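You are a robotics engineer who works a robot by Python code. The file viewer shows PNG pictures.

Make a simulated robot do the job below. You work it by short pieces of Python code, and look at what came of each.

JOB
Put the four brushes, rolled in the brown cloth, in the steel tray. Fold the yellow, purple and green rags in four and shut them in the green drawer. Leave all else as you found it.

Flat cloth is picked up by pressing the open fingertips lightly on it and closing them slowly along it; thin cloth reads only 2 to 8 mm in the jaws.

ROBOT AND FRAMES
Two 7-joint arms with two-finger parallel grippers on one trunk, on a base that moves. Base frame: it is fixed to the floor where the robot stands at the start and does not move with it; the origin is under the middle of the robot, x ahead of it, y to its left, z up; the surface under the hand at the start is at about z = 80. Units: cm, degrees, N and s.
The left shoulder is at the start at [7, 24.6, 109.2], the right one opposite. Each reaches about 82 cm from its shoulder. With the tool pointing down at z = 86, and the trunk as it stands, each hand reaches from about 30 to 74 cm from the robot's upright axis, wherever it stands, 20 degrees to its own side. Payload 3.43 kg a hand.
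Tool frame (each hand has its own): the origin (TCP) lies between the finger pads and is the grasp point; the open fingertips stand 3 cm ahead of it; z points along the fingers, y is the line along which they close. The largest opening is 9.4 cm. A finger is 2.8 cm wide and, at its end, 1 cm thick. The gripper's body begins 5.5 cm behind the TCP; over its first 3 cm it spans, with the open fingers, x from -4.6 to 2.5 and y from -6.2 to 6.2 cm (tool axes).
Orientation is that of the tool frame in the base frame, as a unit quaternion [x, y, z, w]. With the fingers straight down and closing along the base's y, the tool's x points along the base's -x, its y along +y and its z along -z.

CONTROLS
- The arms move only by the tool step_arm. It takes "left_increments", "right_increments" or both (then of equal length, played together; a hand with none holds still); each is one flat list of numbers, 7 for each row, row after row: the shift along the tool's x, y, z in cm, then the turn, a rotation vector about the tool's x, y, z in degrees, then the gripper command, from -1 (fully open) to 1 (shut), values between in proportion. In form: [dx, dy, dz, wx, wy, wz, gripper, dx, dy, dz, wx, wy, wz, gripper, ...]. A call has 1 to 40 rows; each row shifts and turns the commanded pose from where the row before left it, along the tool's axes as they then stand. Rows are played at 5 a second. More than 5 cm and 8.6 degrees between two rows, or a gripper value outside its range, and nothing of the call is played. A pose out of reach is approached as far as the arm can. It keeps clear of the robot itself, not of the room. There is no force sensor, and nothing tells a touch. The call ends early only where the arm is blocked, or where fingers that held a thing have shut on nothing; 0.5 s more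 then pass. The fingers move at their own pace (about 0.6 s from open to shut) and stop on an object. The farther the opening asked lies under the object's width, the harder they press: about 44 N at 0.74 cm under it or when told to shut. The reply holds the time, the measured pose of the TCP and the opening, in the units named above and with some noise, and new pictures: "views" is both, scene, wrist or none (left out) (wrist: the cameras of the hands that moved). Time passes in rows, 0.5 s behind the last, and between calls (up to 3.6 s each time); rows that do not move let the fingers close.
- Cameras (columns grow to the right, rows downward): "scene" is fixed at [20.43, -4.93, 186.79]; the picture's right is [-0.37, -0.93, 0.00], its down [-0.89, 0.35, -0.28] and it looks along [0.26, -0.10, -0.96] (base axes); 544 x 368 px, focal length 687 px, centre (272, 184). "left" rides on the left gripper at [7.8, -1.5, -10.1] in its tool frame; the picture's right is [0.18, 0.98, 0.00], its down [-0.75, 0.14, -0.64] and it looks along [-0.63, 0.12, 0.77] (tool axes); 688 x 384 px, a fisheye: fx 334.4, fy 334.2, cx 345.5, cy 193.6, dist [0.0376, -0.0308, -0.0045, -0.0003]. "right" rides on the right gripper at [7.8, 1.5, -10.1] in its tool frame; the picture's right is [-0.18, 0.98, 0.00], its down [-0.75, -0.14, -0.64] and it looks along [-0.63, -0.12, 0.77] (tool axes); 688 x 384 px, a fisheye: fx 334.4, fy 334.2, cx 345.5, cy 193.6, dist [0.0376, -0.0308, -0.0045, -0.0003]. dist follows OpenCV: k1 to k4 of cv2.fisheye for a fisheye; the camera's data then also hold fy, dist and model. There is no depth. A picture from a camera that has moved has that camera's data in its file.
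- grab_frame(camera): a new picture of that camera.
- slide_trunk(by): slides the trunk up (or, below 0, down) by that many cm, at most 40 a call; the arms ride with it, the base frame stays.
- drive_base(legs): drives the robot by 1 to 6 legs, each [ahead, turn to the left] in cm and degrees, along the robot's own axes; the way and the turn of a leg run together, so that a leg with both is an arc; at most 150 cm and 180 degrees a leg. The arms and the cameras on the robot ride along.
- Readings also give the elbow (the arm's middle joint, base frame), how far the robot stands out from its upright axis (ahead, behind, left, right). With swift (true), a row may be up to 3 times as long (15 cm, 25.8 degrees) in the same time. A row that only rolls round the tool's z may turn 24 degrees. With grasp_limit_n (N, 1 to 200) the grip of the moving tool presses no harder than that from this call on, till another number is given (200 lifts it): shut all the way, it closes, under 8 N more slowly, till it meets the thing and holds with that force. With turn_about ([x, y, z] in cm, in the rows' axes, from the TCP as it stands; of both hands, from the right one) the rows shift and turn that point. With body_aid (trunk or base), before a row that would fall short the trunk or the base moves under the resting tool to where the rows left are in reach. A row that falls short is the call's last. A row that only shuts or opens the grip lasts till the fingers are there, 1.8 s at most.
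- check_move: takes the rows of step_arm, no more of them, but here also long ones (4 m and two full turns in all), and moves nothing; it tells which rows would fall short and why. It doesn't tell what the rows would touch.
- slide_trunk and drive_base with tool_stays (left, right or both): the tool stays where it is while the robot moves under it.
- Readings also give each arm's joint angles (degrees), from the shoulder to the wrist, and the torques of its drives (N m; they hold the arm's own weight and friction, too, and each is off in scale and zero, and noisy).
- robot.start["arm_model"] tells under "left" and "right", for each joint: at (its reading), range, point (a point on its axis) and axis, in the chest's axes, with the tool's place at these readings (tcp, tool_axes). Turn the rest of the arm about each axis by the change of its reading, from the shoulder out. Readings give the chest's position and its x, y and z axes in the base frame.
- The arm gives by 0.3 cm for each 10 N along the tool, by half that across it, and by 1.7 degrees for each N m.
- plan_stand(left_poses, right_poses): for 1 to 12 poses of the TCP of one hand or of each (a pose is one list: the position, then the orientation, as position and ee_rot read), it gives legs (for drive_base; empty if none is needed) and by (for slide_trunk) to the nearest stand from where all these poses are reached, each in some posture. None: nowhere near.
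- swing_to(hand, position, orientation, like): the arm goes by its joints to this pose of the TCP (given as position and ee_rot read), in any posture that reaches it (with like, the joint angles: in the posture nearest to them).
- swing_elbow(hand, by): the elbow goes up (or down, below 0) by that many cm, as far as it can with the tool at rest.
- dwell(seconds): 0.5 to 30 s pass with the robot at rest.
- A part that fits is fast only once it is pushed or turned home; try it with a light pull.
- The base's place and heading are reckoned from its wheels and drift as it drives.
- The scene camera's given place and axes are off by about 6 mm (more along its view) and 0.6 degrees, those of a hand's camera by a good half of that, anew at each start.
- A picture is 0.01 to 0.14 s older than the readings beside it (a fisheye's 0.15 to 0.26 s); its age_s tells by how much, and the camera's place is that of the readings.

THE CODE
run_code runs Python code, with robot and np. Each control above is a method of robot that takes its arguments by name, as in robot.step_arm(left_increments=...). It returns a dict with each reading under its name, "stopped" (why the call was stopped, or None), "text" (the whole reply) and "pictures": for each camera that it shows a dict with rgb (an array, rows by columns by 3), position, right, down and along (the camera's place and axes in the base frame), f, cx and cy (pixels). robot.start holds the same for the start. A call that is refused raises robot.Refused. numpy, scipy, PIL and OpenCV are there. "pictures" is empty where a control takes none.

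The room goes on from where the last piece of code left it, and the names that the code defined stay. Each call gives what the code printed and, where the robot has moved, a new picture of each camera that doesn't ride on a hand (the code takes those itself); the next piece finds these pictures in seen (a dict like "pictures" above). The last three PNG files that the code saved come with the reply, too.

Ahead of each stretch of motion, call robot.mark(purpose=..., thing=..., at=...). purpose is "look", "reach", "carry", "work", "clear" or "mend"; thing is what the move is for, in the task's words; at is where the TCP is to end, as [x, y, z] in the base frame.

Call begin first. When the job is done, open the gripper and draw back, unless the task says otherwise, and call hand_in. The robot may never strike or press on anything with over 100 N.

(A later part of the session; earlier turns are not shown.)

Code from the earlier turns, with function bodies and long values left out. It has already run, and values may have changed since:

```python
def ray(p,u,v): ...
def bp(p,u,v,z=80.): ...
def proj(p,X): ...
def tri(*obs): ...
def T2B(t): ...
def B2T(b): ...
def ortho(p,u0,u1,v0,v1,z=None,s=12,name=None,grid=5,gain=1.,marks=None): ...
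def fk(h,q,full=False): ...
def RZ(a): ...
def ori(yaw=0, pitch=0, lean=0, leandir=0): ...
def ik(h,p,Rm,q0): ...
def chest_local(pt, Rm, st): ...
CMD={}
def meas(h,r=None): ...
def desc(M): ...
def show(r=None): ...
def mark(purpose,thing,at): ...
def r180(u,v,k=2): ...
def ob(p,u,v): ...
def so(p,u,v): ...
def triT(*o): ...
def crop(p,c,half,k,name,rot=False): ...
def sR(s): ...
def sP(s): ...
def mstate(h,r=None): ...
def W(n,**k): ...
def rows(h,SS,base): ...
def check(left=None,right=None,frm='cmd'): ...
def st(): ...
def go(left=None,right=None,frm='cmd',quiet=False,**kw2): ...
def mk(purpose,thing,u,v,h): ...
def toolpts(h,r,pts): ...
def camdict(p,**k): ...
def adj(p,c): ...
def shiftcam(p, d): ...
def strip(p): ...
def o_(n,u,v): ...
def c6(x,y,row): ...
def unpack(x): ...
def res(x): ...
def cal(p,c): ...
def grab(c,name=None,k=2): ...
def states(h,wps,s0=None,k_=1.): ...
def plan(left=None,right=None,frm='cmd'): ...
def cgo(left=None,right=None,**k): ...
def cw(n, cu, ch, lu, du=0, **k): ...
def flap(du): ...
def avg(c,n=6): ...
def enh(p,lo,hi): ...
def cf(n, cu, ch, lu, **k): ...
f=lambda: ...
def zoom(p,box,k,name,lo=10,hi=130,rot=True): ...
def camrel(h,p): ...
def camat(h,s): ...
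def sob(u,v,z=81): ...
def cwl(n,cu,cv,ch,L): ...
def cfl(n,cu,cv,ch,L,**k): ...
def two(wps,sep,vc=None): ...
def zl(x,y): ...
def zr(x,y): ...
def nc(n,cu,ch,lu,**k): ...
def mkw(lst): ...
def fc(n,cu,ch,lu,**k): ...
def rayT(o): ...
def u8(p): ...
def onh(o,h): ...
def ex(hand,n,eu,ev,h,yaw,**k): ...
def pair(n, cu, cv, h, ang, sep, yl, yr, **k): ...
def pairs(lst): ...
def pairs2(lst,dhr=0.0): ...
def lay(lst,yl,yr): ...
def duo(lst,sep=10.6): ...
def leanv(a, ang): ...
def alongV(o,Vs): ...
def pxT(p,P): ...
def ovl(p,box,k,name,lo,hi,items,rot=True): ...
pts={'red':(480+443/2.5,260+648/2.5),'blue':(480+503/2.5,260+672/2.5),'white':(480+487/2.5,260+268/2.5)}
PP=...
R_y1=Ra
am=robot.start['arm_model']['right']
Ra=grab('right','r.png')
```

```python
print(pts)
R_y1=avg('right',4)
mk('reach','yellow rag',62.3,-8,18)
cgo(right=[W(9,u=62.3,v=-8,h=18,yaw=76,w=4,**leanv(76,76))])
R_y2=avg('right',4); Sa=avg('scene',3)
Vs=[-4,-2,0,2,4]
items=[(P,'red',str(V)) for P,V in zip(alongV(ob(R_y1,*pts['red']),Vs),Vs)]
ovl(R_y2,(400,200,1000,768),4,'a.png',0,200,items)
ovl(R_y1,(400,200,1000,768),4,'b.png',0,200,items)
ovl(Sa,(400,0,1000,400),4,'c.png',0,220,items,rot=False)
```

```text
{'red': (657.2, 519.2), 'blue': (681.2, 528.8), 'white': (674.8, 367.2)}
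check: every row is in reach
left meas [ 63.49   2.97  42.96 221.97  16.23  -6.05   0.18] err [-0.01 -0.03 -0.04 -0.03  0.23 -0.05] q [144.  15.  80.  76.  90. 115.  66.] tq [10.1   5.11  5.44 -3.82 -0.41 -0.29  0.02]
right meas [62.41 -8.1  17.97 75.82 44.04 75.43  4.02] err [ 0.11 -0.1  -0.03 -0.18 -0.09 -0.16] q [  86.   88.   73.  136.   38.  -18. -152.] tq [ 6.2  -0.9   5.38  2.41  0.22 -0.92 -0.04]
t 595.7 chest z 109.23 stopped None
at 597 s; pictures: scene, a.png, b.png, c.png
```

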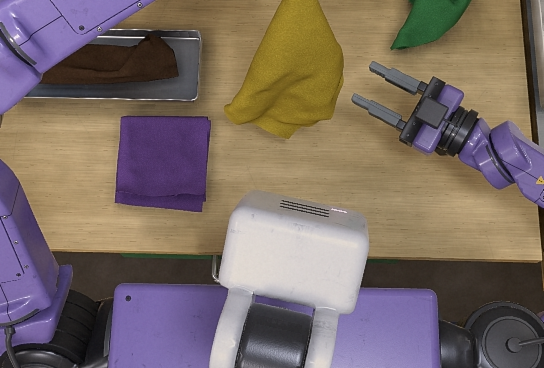

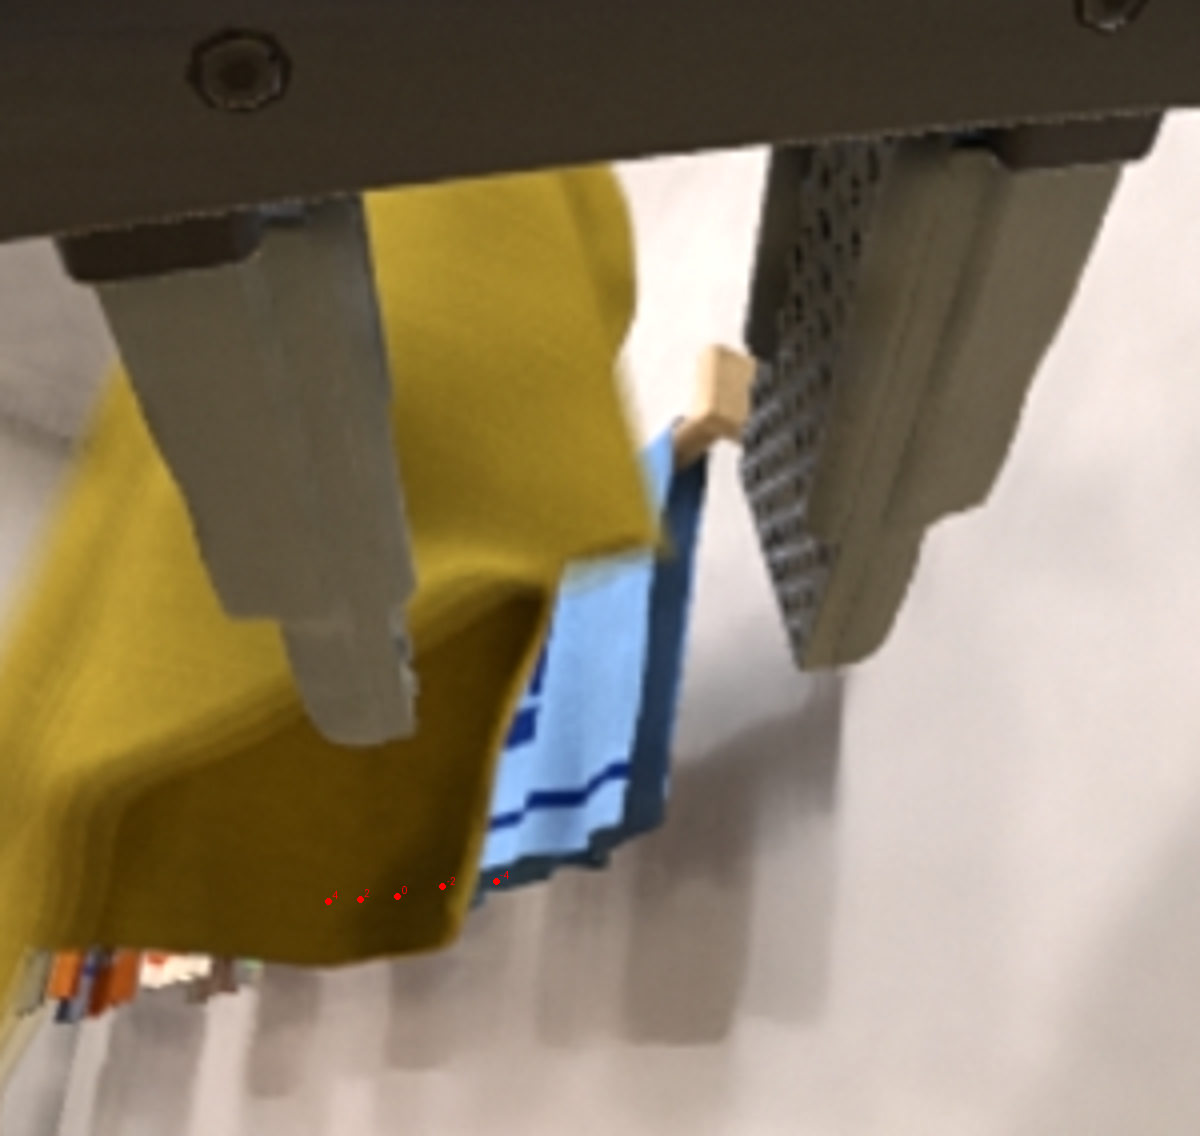

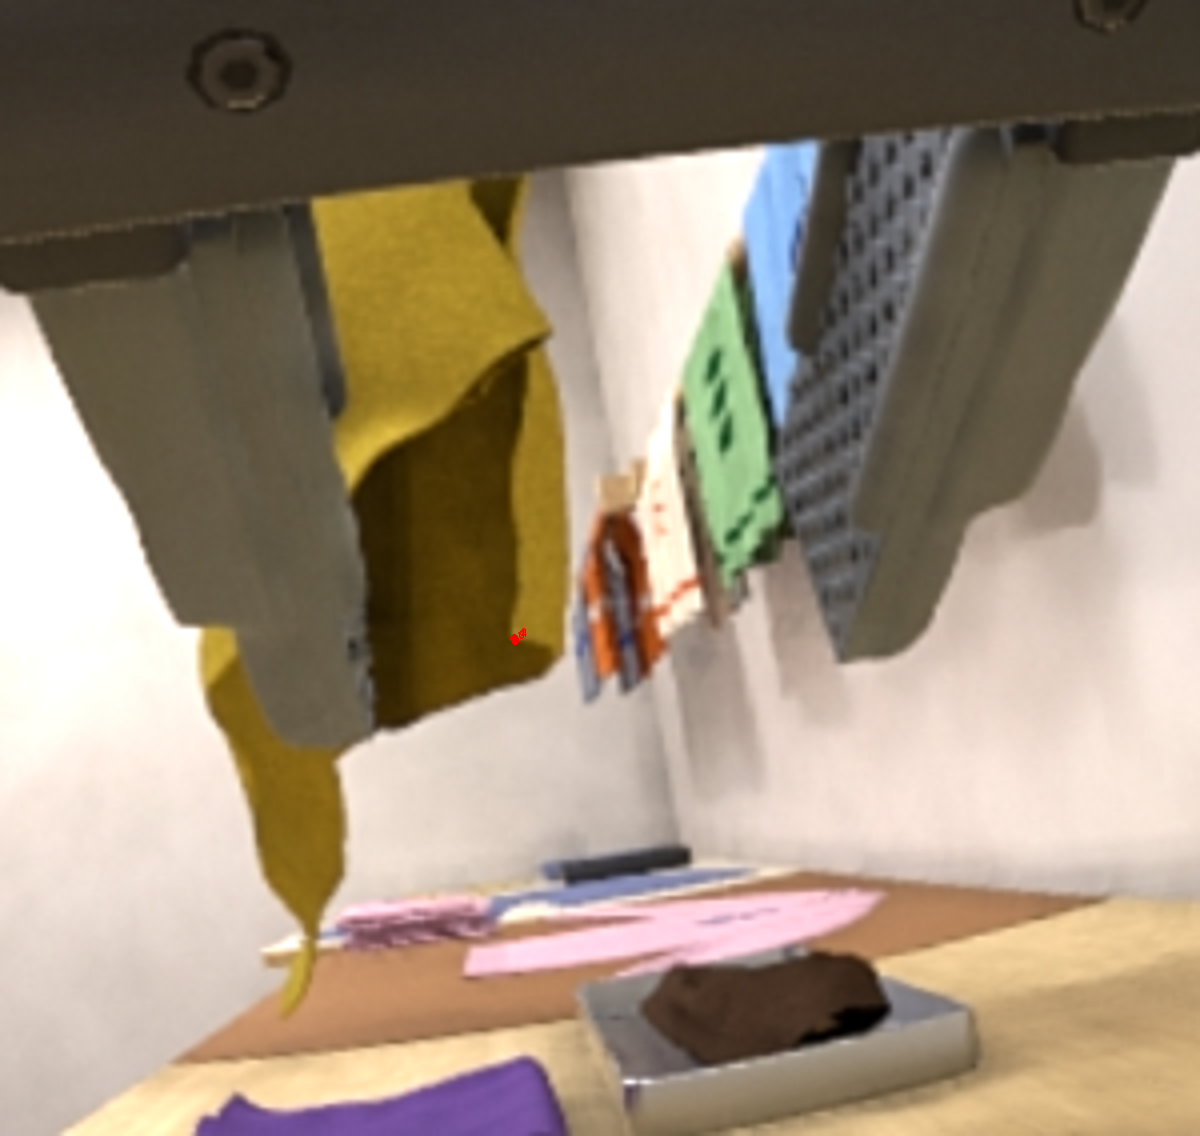

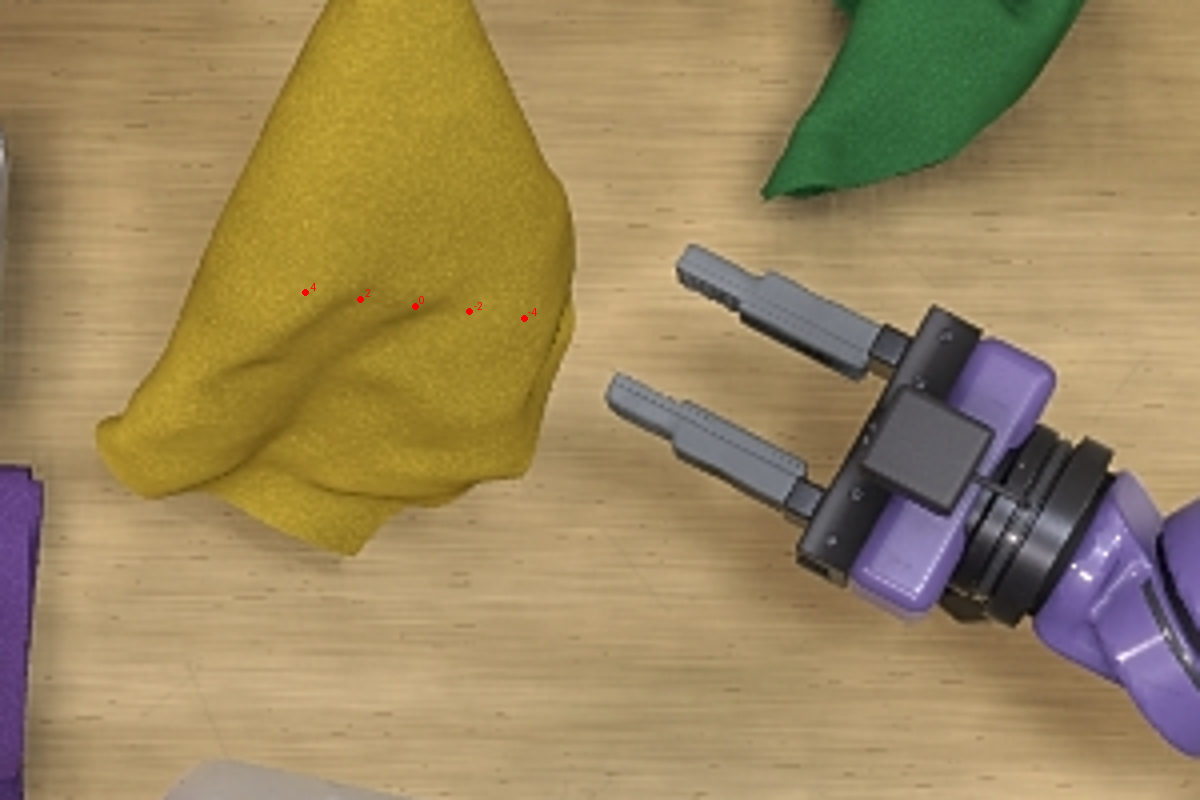

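```python
def leanv(a,ang): return dict(lu=a*np.cos(np.radians(ang)),lv=a*np.sin(np.radians(ang)))
R_y2=avg('right',4); La=avg('left',3)
ovl(R_y2,(300,200,900,768),4,'a.png',0,160,items)
grab('right','r.png')
print(R_y2['position'],B2T(np.array(R_y2['position'])))
```

```text
[ 43.94 -40.27  90.86] [ 56.1  -20.14  90.86]
at 597 s; pictures: a.png, r.png
```

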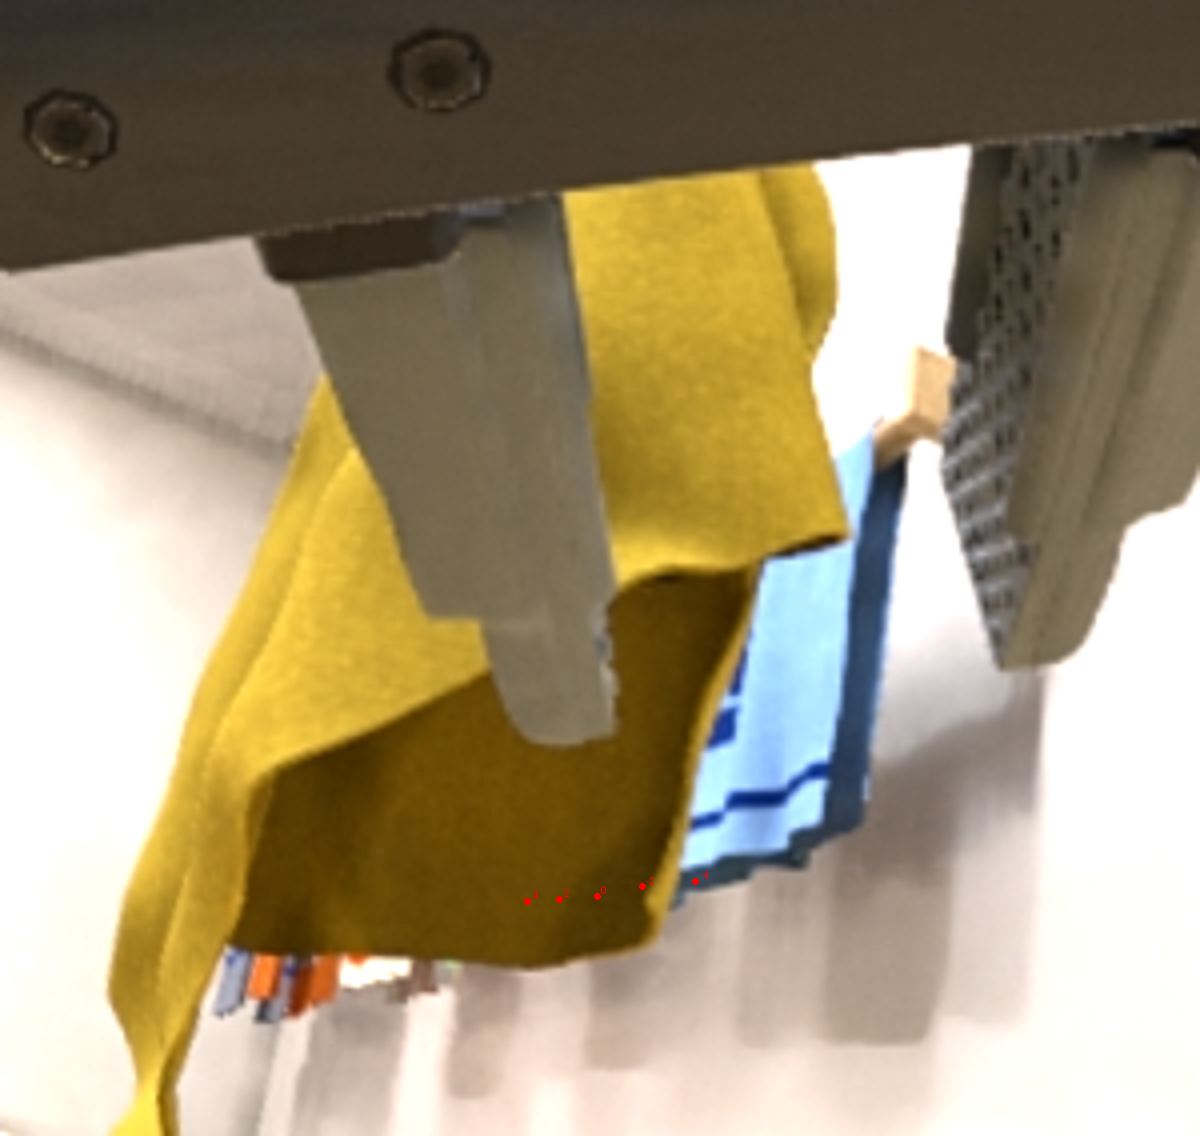

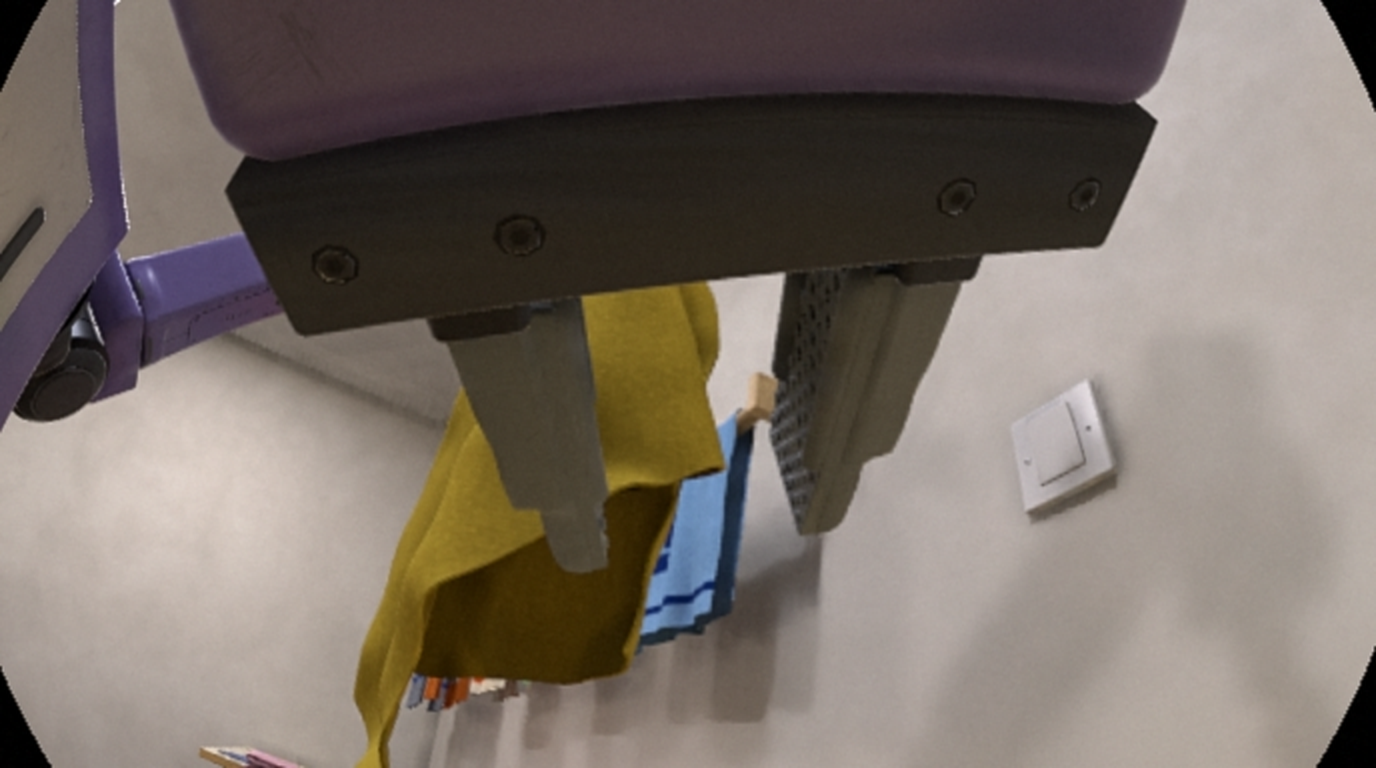

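```python
for n,q in (('red',(624,656)),('blue',(627,672)),('white',(724,468))):
    print(n,triT(ob(R_y1,*pts[n]),ob(R_y2,*q)))
zoom(R_y2,(560,460,760,700),10,'a.png',0,140)
zoom(R_y1,(600,340,740,580),10,'b.png',0,140)
zoom(La,(600,480,1000,768),6,'c.png',0,200)
```

```text
red (array([63.97, -2.13, 95.67]), [0.18, 0.18])
blue (array([65.  , -0.27, 95.49]), [0.02, 0.02])
white (array([ 65.56,  -4.27, 101.63]), [0.07, 0.07])
at 597 s; pictures: a.png, b.png, c.png
```

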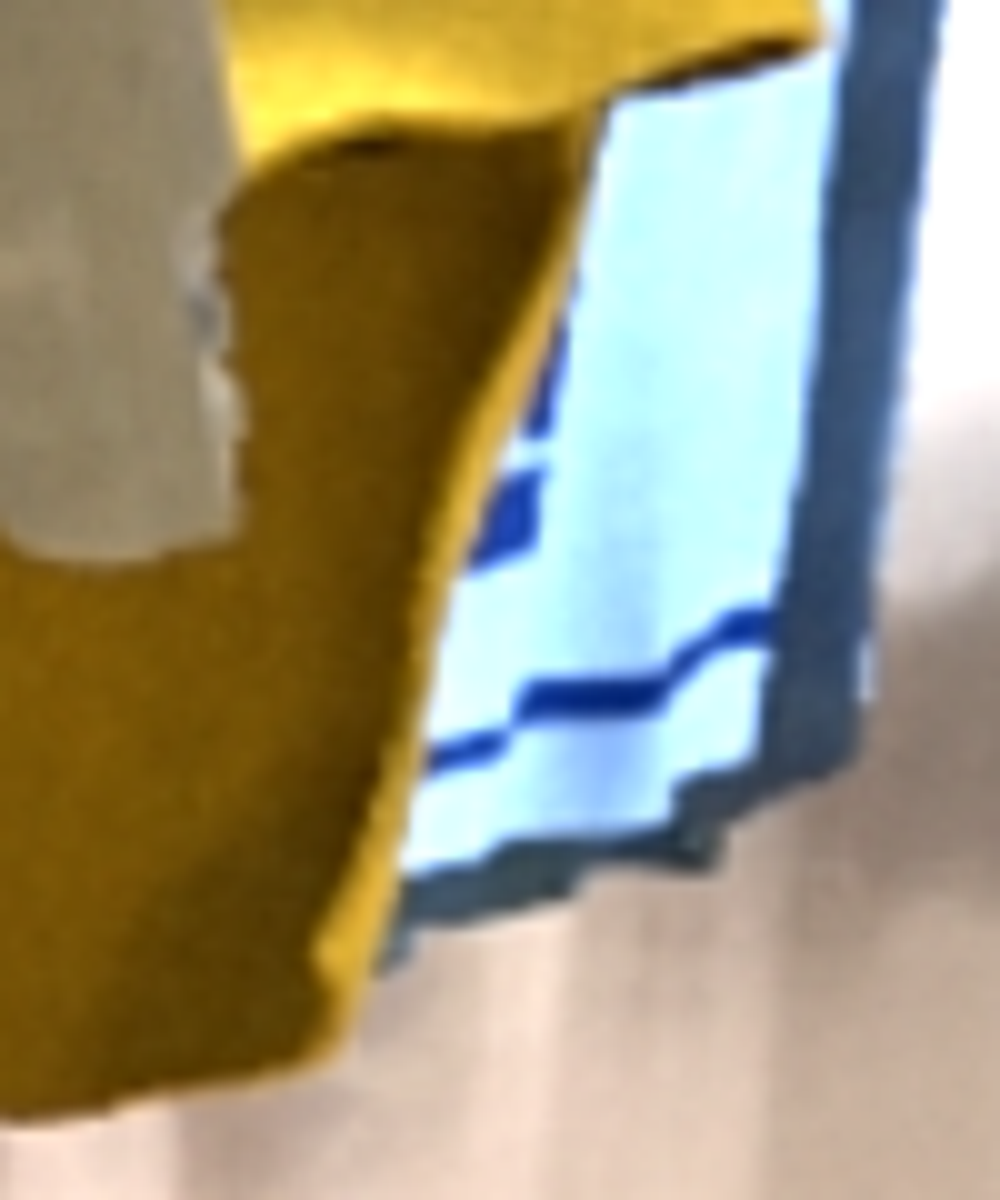

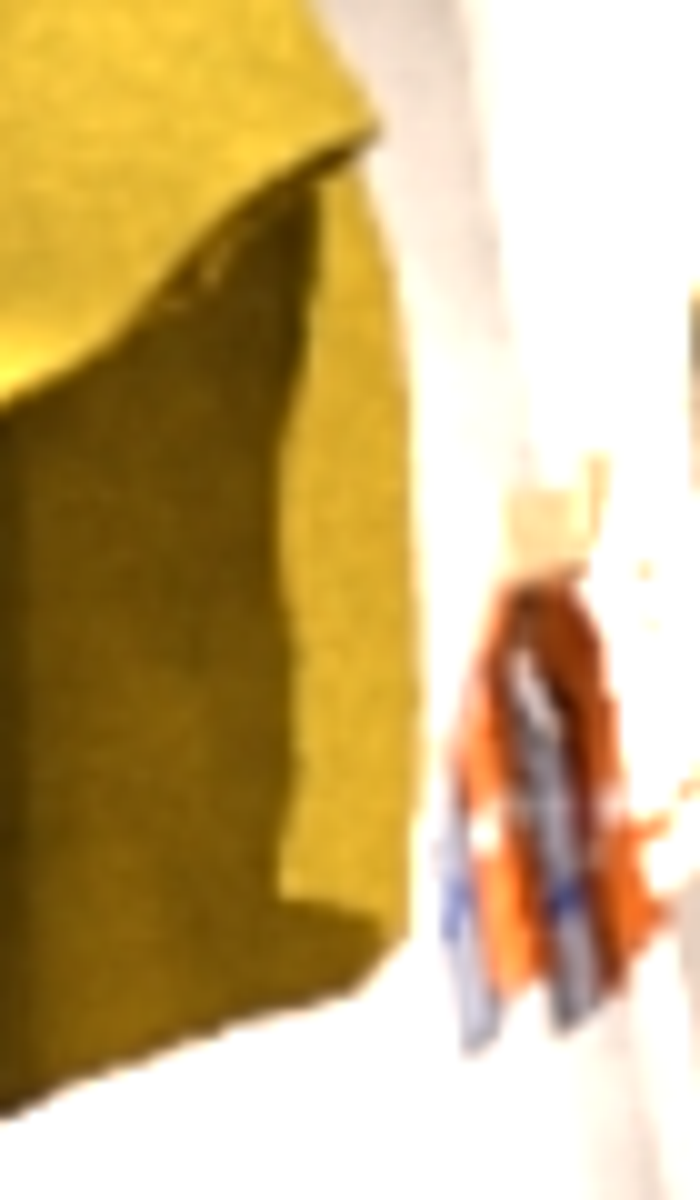

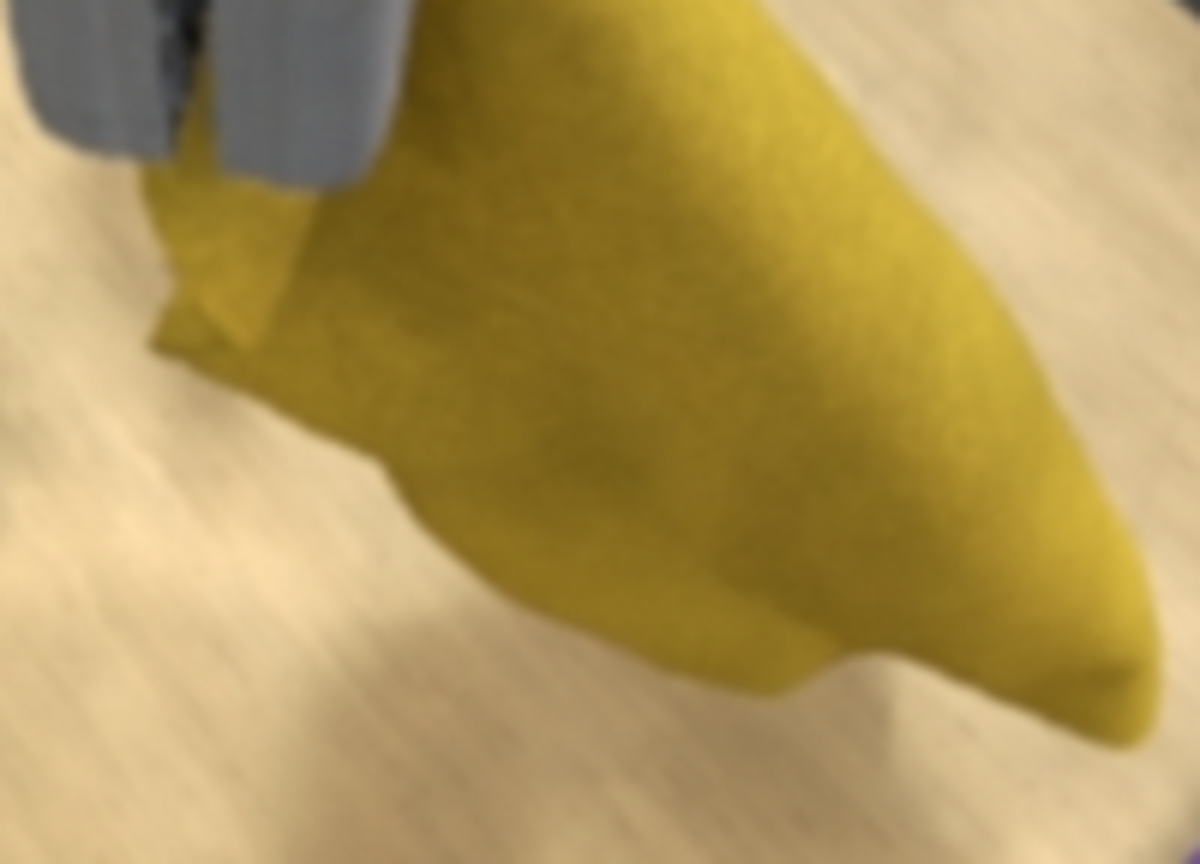

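```python
print(triT(ob(R_y1,661,400),ob(R_y2,672,500)))
print([ (j['range']) for j in robot.start['arm_model']['right']['joints']] if 'joints' in robot.start['arm_model']['right'] else robot.start['arm_model']['right'].keys())
for a,yw in ((87.5,76),(85,68),(82,62),(80,60)):
    print(a,yw); check(right=[W(4,u=63.3,v=-3.5,h=17.2,yaw=yw,**leanv(a,60)),W(4,u=65.1,v=-0.1,h=17.0)])
```

```text
(array([ 64.91,  -2.19, 101.02]), [0.01, 0.01])
dict_keys(['at', 'range', 'point', 'axis', 'slides', 'tcp', 'tool_axes'])
87.5 76
check: every row is in reach
85 68
check: every row is in reach
82 62
check: every row is in reach
80 60
check: every row is in reach
at 597 s; pictures: scene
```

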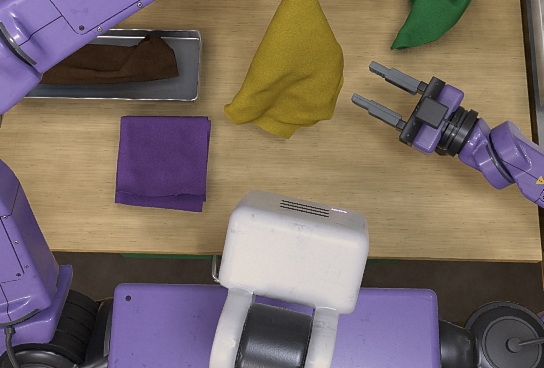

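```python
print(robot.start['arm_model']['right']['range'])
mk('reach','yellow rag',65.1,-0.1,17.0)
cgo(right=[W(6,u=63.7,v=-2.7,h=17.0,yaw=58,**leanv(85,60))])
R_y3=avg('right',3); zoom(R_y3,(400,250,1000,768),4,'a.png',0,160); grab('left','l.png')
```

```text
[[-66.0, 170.0], [-23.0, 147.0], [-147.0, 147.0], [2.0, 144.0], [-164.0, 164.0], [-164.0, 164.0], [-172.0, 172.0]]
check: every row is in reach
left meas [ 63.5    2.98  42.95 221.97  16.23  -6.05   0.18] err [ 0.   -0.02 -0.05 -0.03  0.23 -0.05] q [144.  15.  80.  76.  90. 115.  66.] tq [10.14  5.16  5.38 -3.71 -0.39 -0.26 -0.01]
right meas [63.76 -2.76 16.93 58.3  42.18 73.81  4.02] err [ 0.06 -0.06 -0.07  0.3  -0.32  0.2 ] q [  68.   77.   92.  134.   64.   -6. -167.] tq [ 7.71  0.98  5.95  2.88  0.1  -0.97 -0.04]
t 598.4 chest z 109.31 stopped None
at 600 s; pictures: scene, a.png, l.png
```

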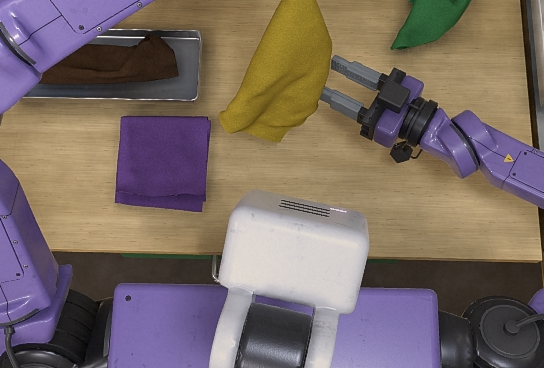

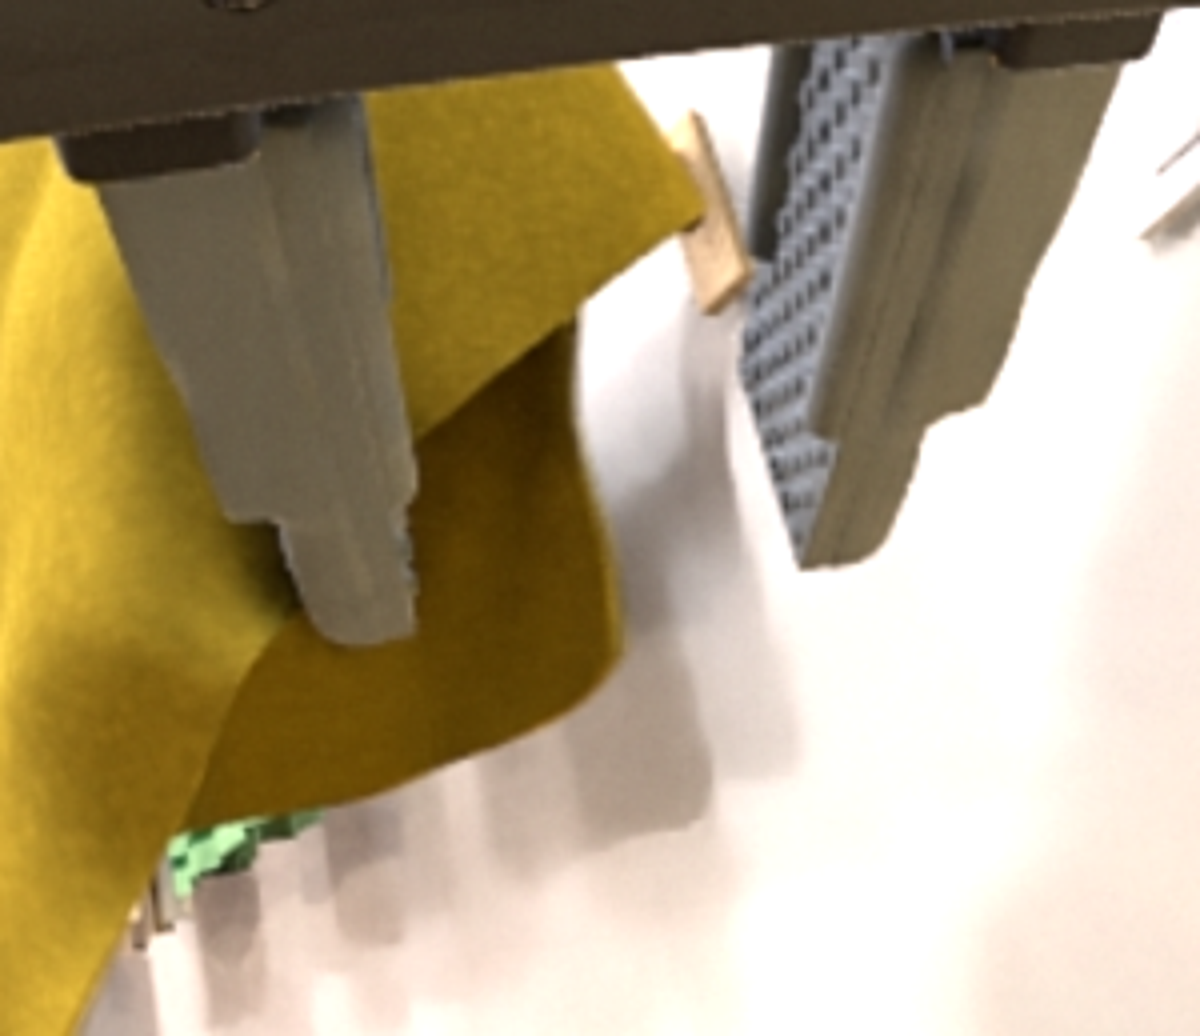

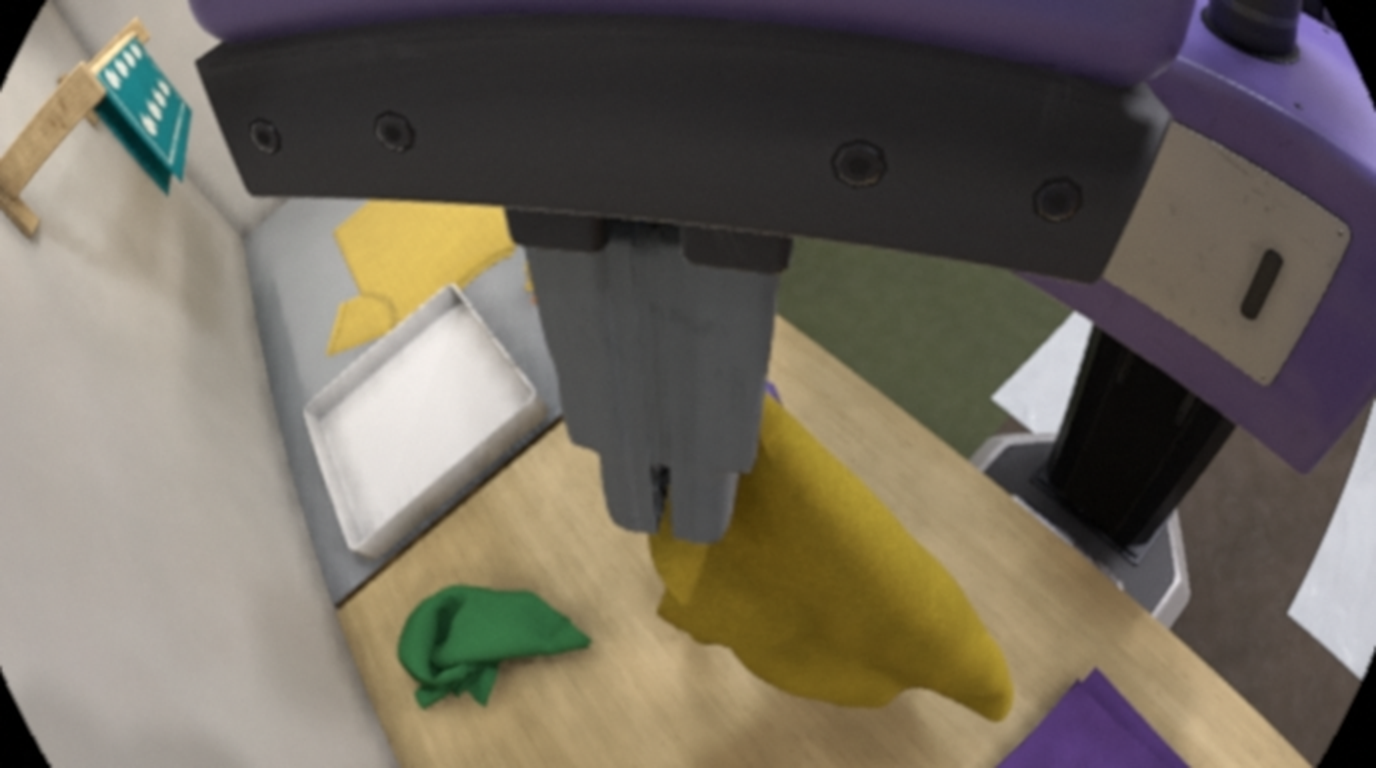

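```python
R_y3=avg('right',3); zoom(R_y3,(400,250,1000,768),4,'a.png',0,160)
print(alongV(ob(R_y3,710,577),[-2,-1,0,1,2]))
print('white',alongV(ob(R_y3,751,359),[-4,-3,-2,-1]))
print('hem',alongV(ob(R_y3,550,555),[-3,-2,-1,0]), alongV(ob(R_y3,610,468),[-4,-3,-2,-1]))
Sa=avg('scene',3); ovl(Sa,(500,50,800,300),8,'c.png',0,220,[],rot=False)
```

```text
[array([64.4, -2. , 95.2]), array([65.1, -1. , 95.6]), array([65.9,  0. , 96. ]), array([66.7,  1. , 96.4]), array([67.4,  2. , 96.8])]
white [array([ 65.8,  -4. , 100.4]), array([ 66.9,  -3. , 101.4]), array([ 68. ,  -2. , 102.3]), array([ 69. ,  -1. , 103.3])]
hem [array([60.1, -3. , 95.3]), array([60.5, -2. , 95.7]), array([60.9, -1. , 96.1]), array([61.4,  0. , 96.6])] [array([61.1, -4. , 96.7]), array([61.7, -3. , 97.3]), array([62.3, -2. , 97.9]), array([62.9, -1. , 98.6])]
at 600 s; pictures: a.png, c.png
```

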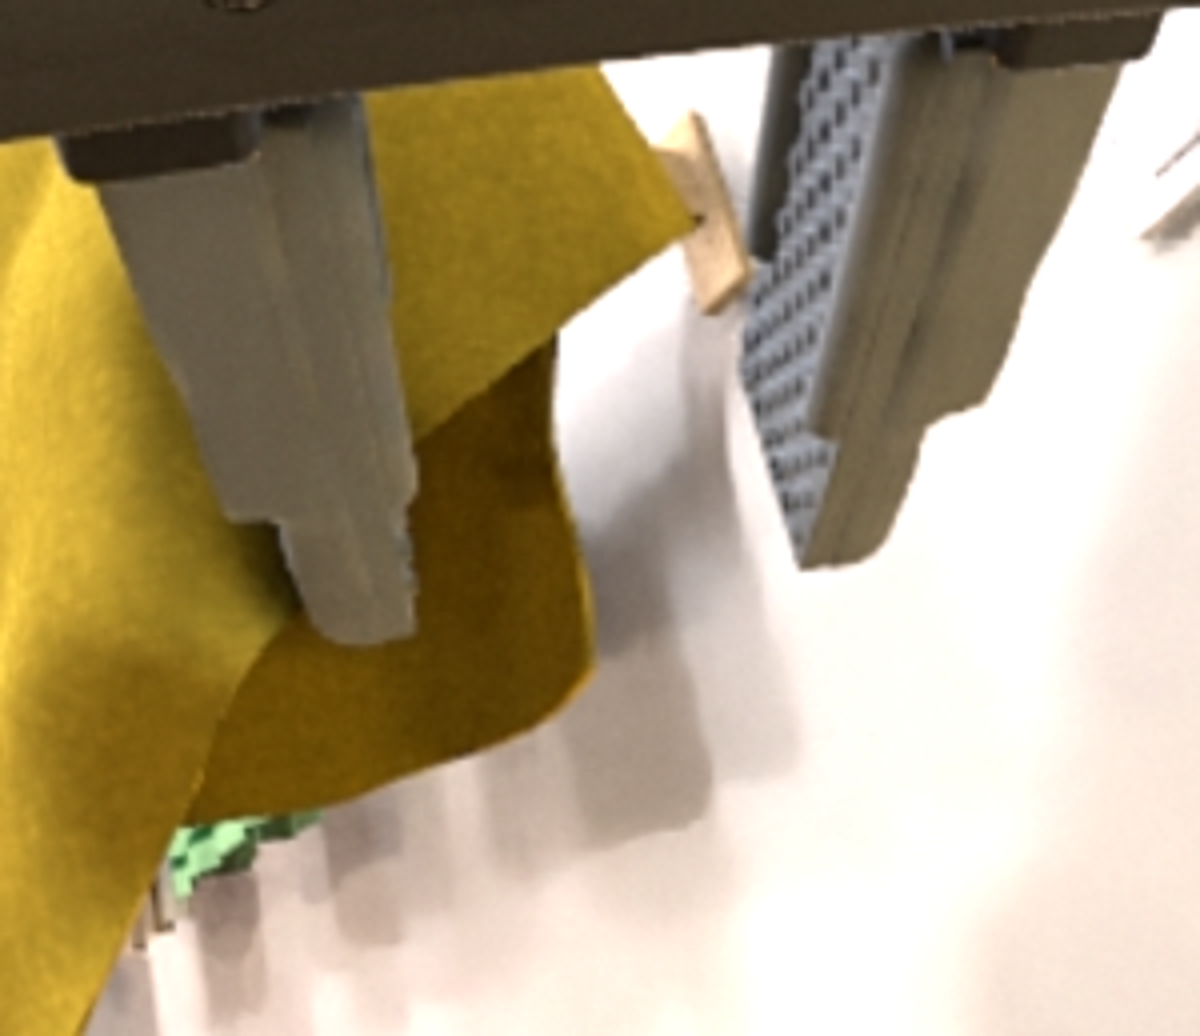

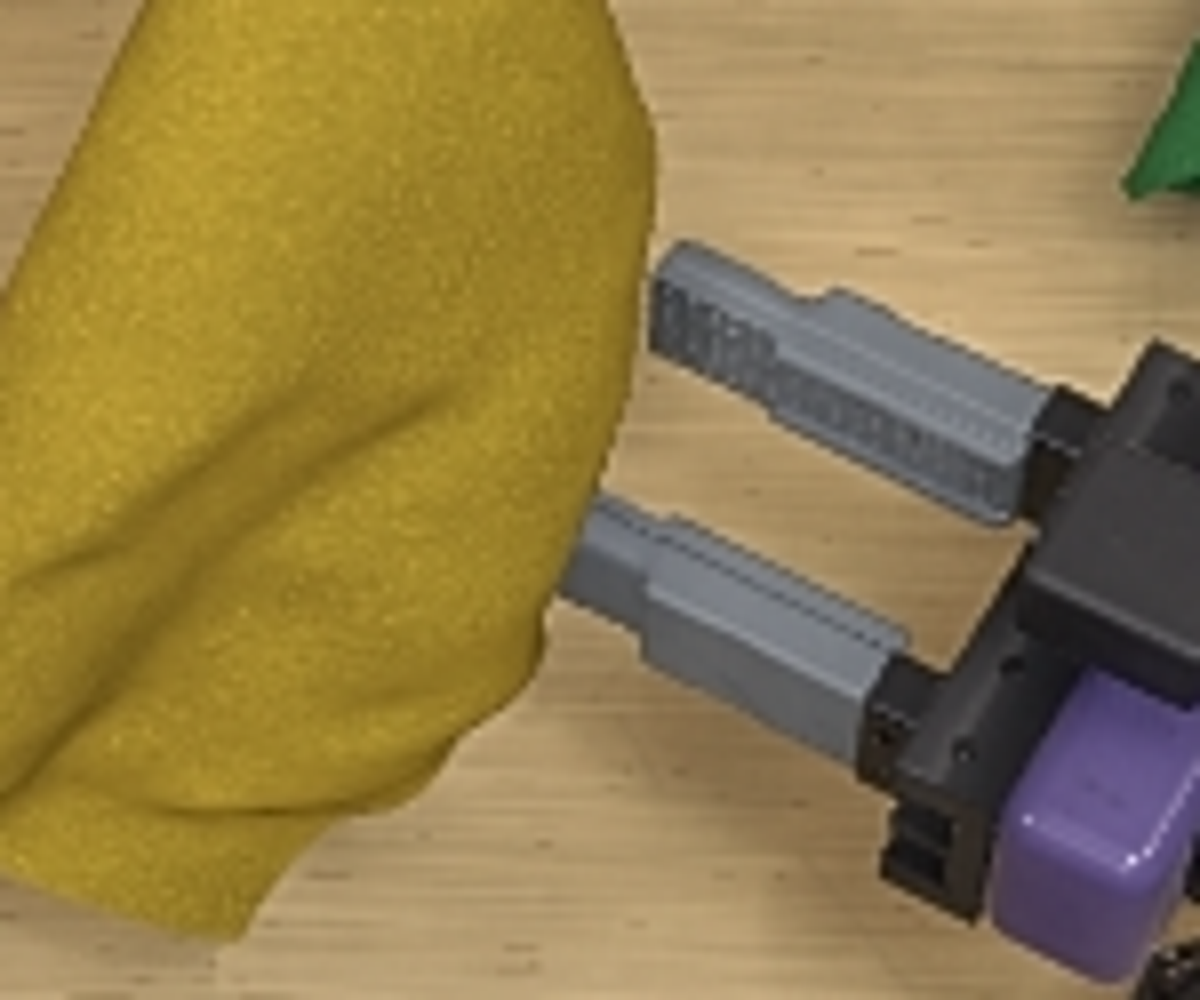

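```python
cgo(right=[W(4,u=63.9,v=-2.8,h=15.5,w=2.8)])
robot.dwell(seconds=0.5)
R_y3=avg('right',3); zoom(R_y3,(400,250,1000,768),4,'a.png',0,160)
Sa=avg('scene',3); ovl(Sa,(500,50,800,300),8,'c.png',0,220,[],rot=False)
```

```text
check: every row is in reach
left meas [ 63.5    2.99  42.96 221.97  16.23  -6.05   0.18] err [-0.   -0.01 -0.04 -0.03  0.23 -0.05] q [144.  15.  80.  76.  90. 115.  66.] tq [10.37  4.84  5.72 -3.62 -0.37 -0.3   0.02]
right meas [63.95 -2.89 15.45 58.3  42.34 73.77  2.72] err [ 0.05 -0.09 -0.05  0.3  -0.16  0.16] q [  61.   76.   96.  133.   58.   -7. -163.] tq [ 7.87  2.3   6.02  3.46  0.11 -0.95 -0.04]
t 601.4 chest z 109.35 stopped None
at 603 s; pictures: scene, a.png, c.png
```

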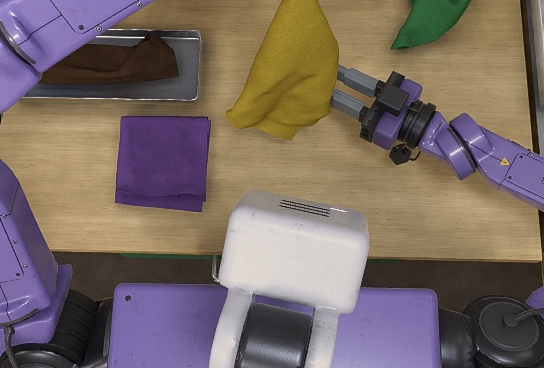

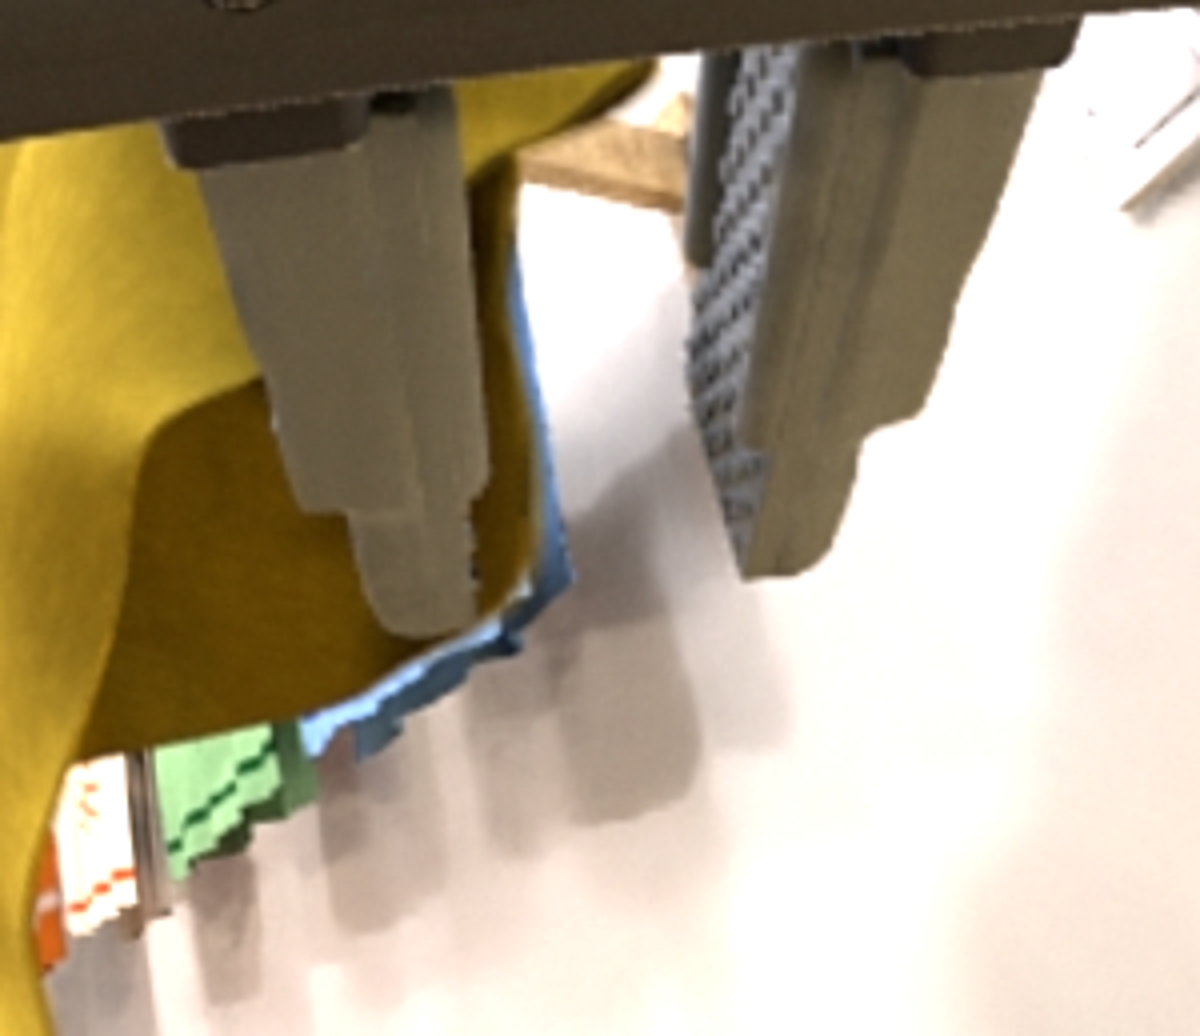

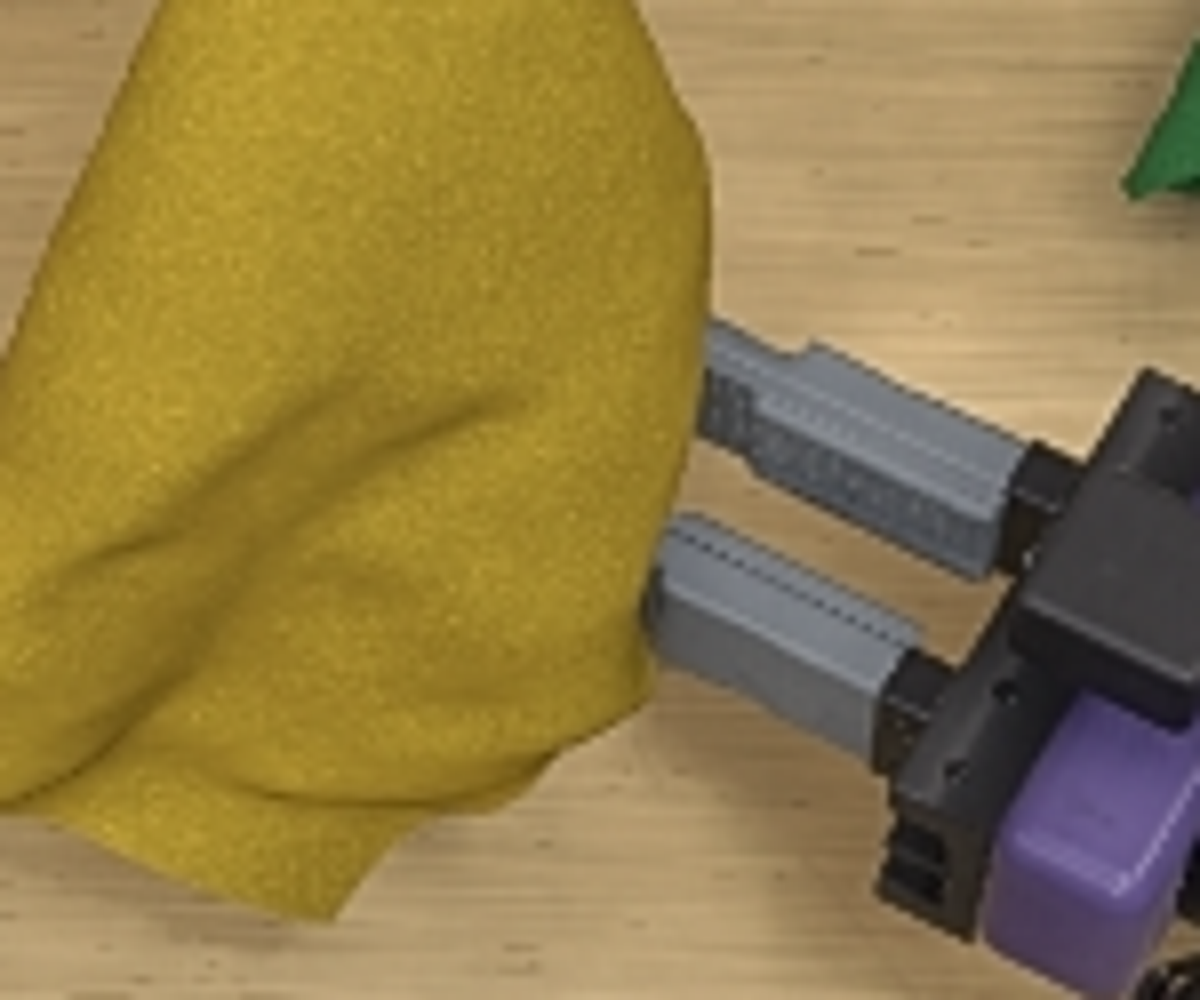

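```python
print(alongV(ob(R_y3,668,515),[-3,-2,-1,0]))
cgo(right=[W(5,u=64.95,v=-0.1,h=16.3)])
robot.dwell(seconds=0.5)
R_y4=avg('right',3); zoom(R_y4,(400,250,1000,768),4,'a.png',0,160)
```

```text
[array([63.2, -3. , 94.8]), array([63.9, -2. , 95.4]), array([64.6, -1. , 95.9]), array([65.2,  0. , 96.4])]
check: every row is in reach
left meas [ 63.5    2.99  42.96 221.97  16.23  -6.05   0.18] err [-0.   -0.01 -0.04 -0.03  0.23 -0.05] q [144.  15.  80.  76.  90. 115.  66.] tq [10.34  4.92  5.48 -3.59 -0.41 -0.32  0.02]
right meas [64.99 -0.23 16.27 58.45 42.16 73.76  2.72] err [ 0.04 -0.13 -0.03  0.45 -0.34  0.15] q [  47.   68.  113.  131.   60.    2. -171.] tq [ 8.33  2.06  5.96  3.34 -0.09 -0.99 -0.02]
t 604.8 chest z 109.35 stopped None
at 605 s; pictures: scene, a.png
```

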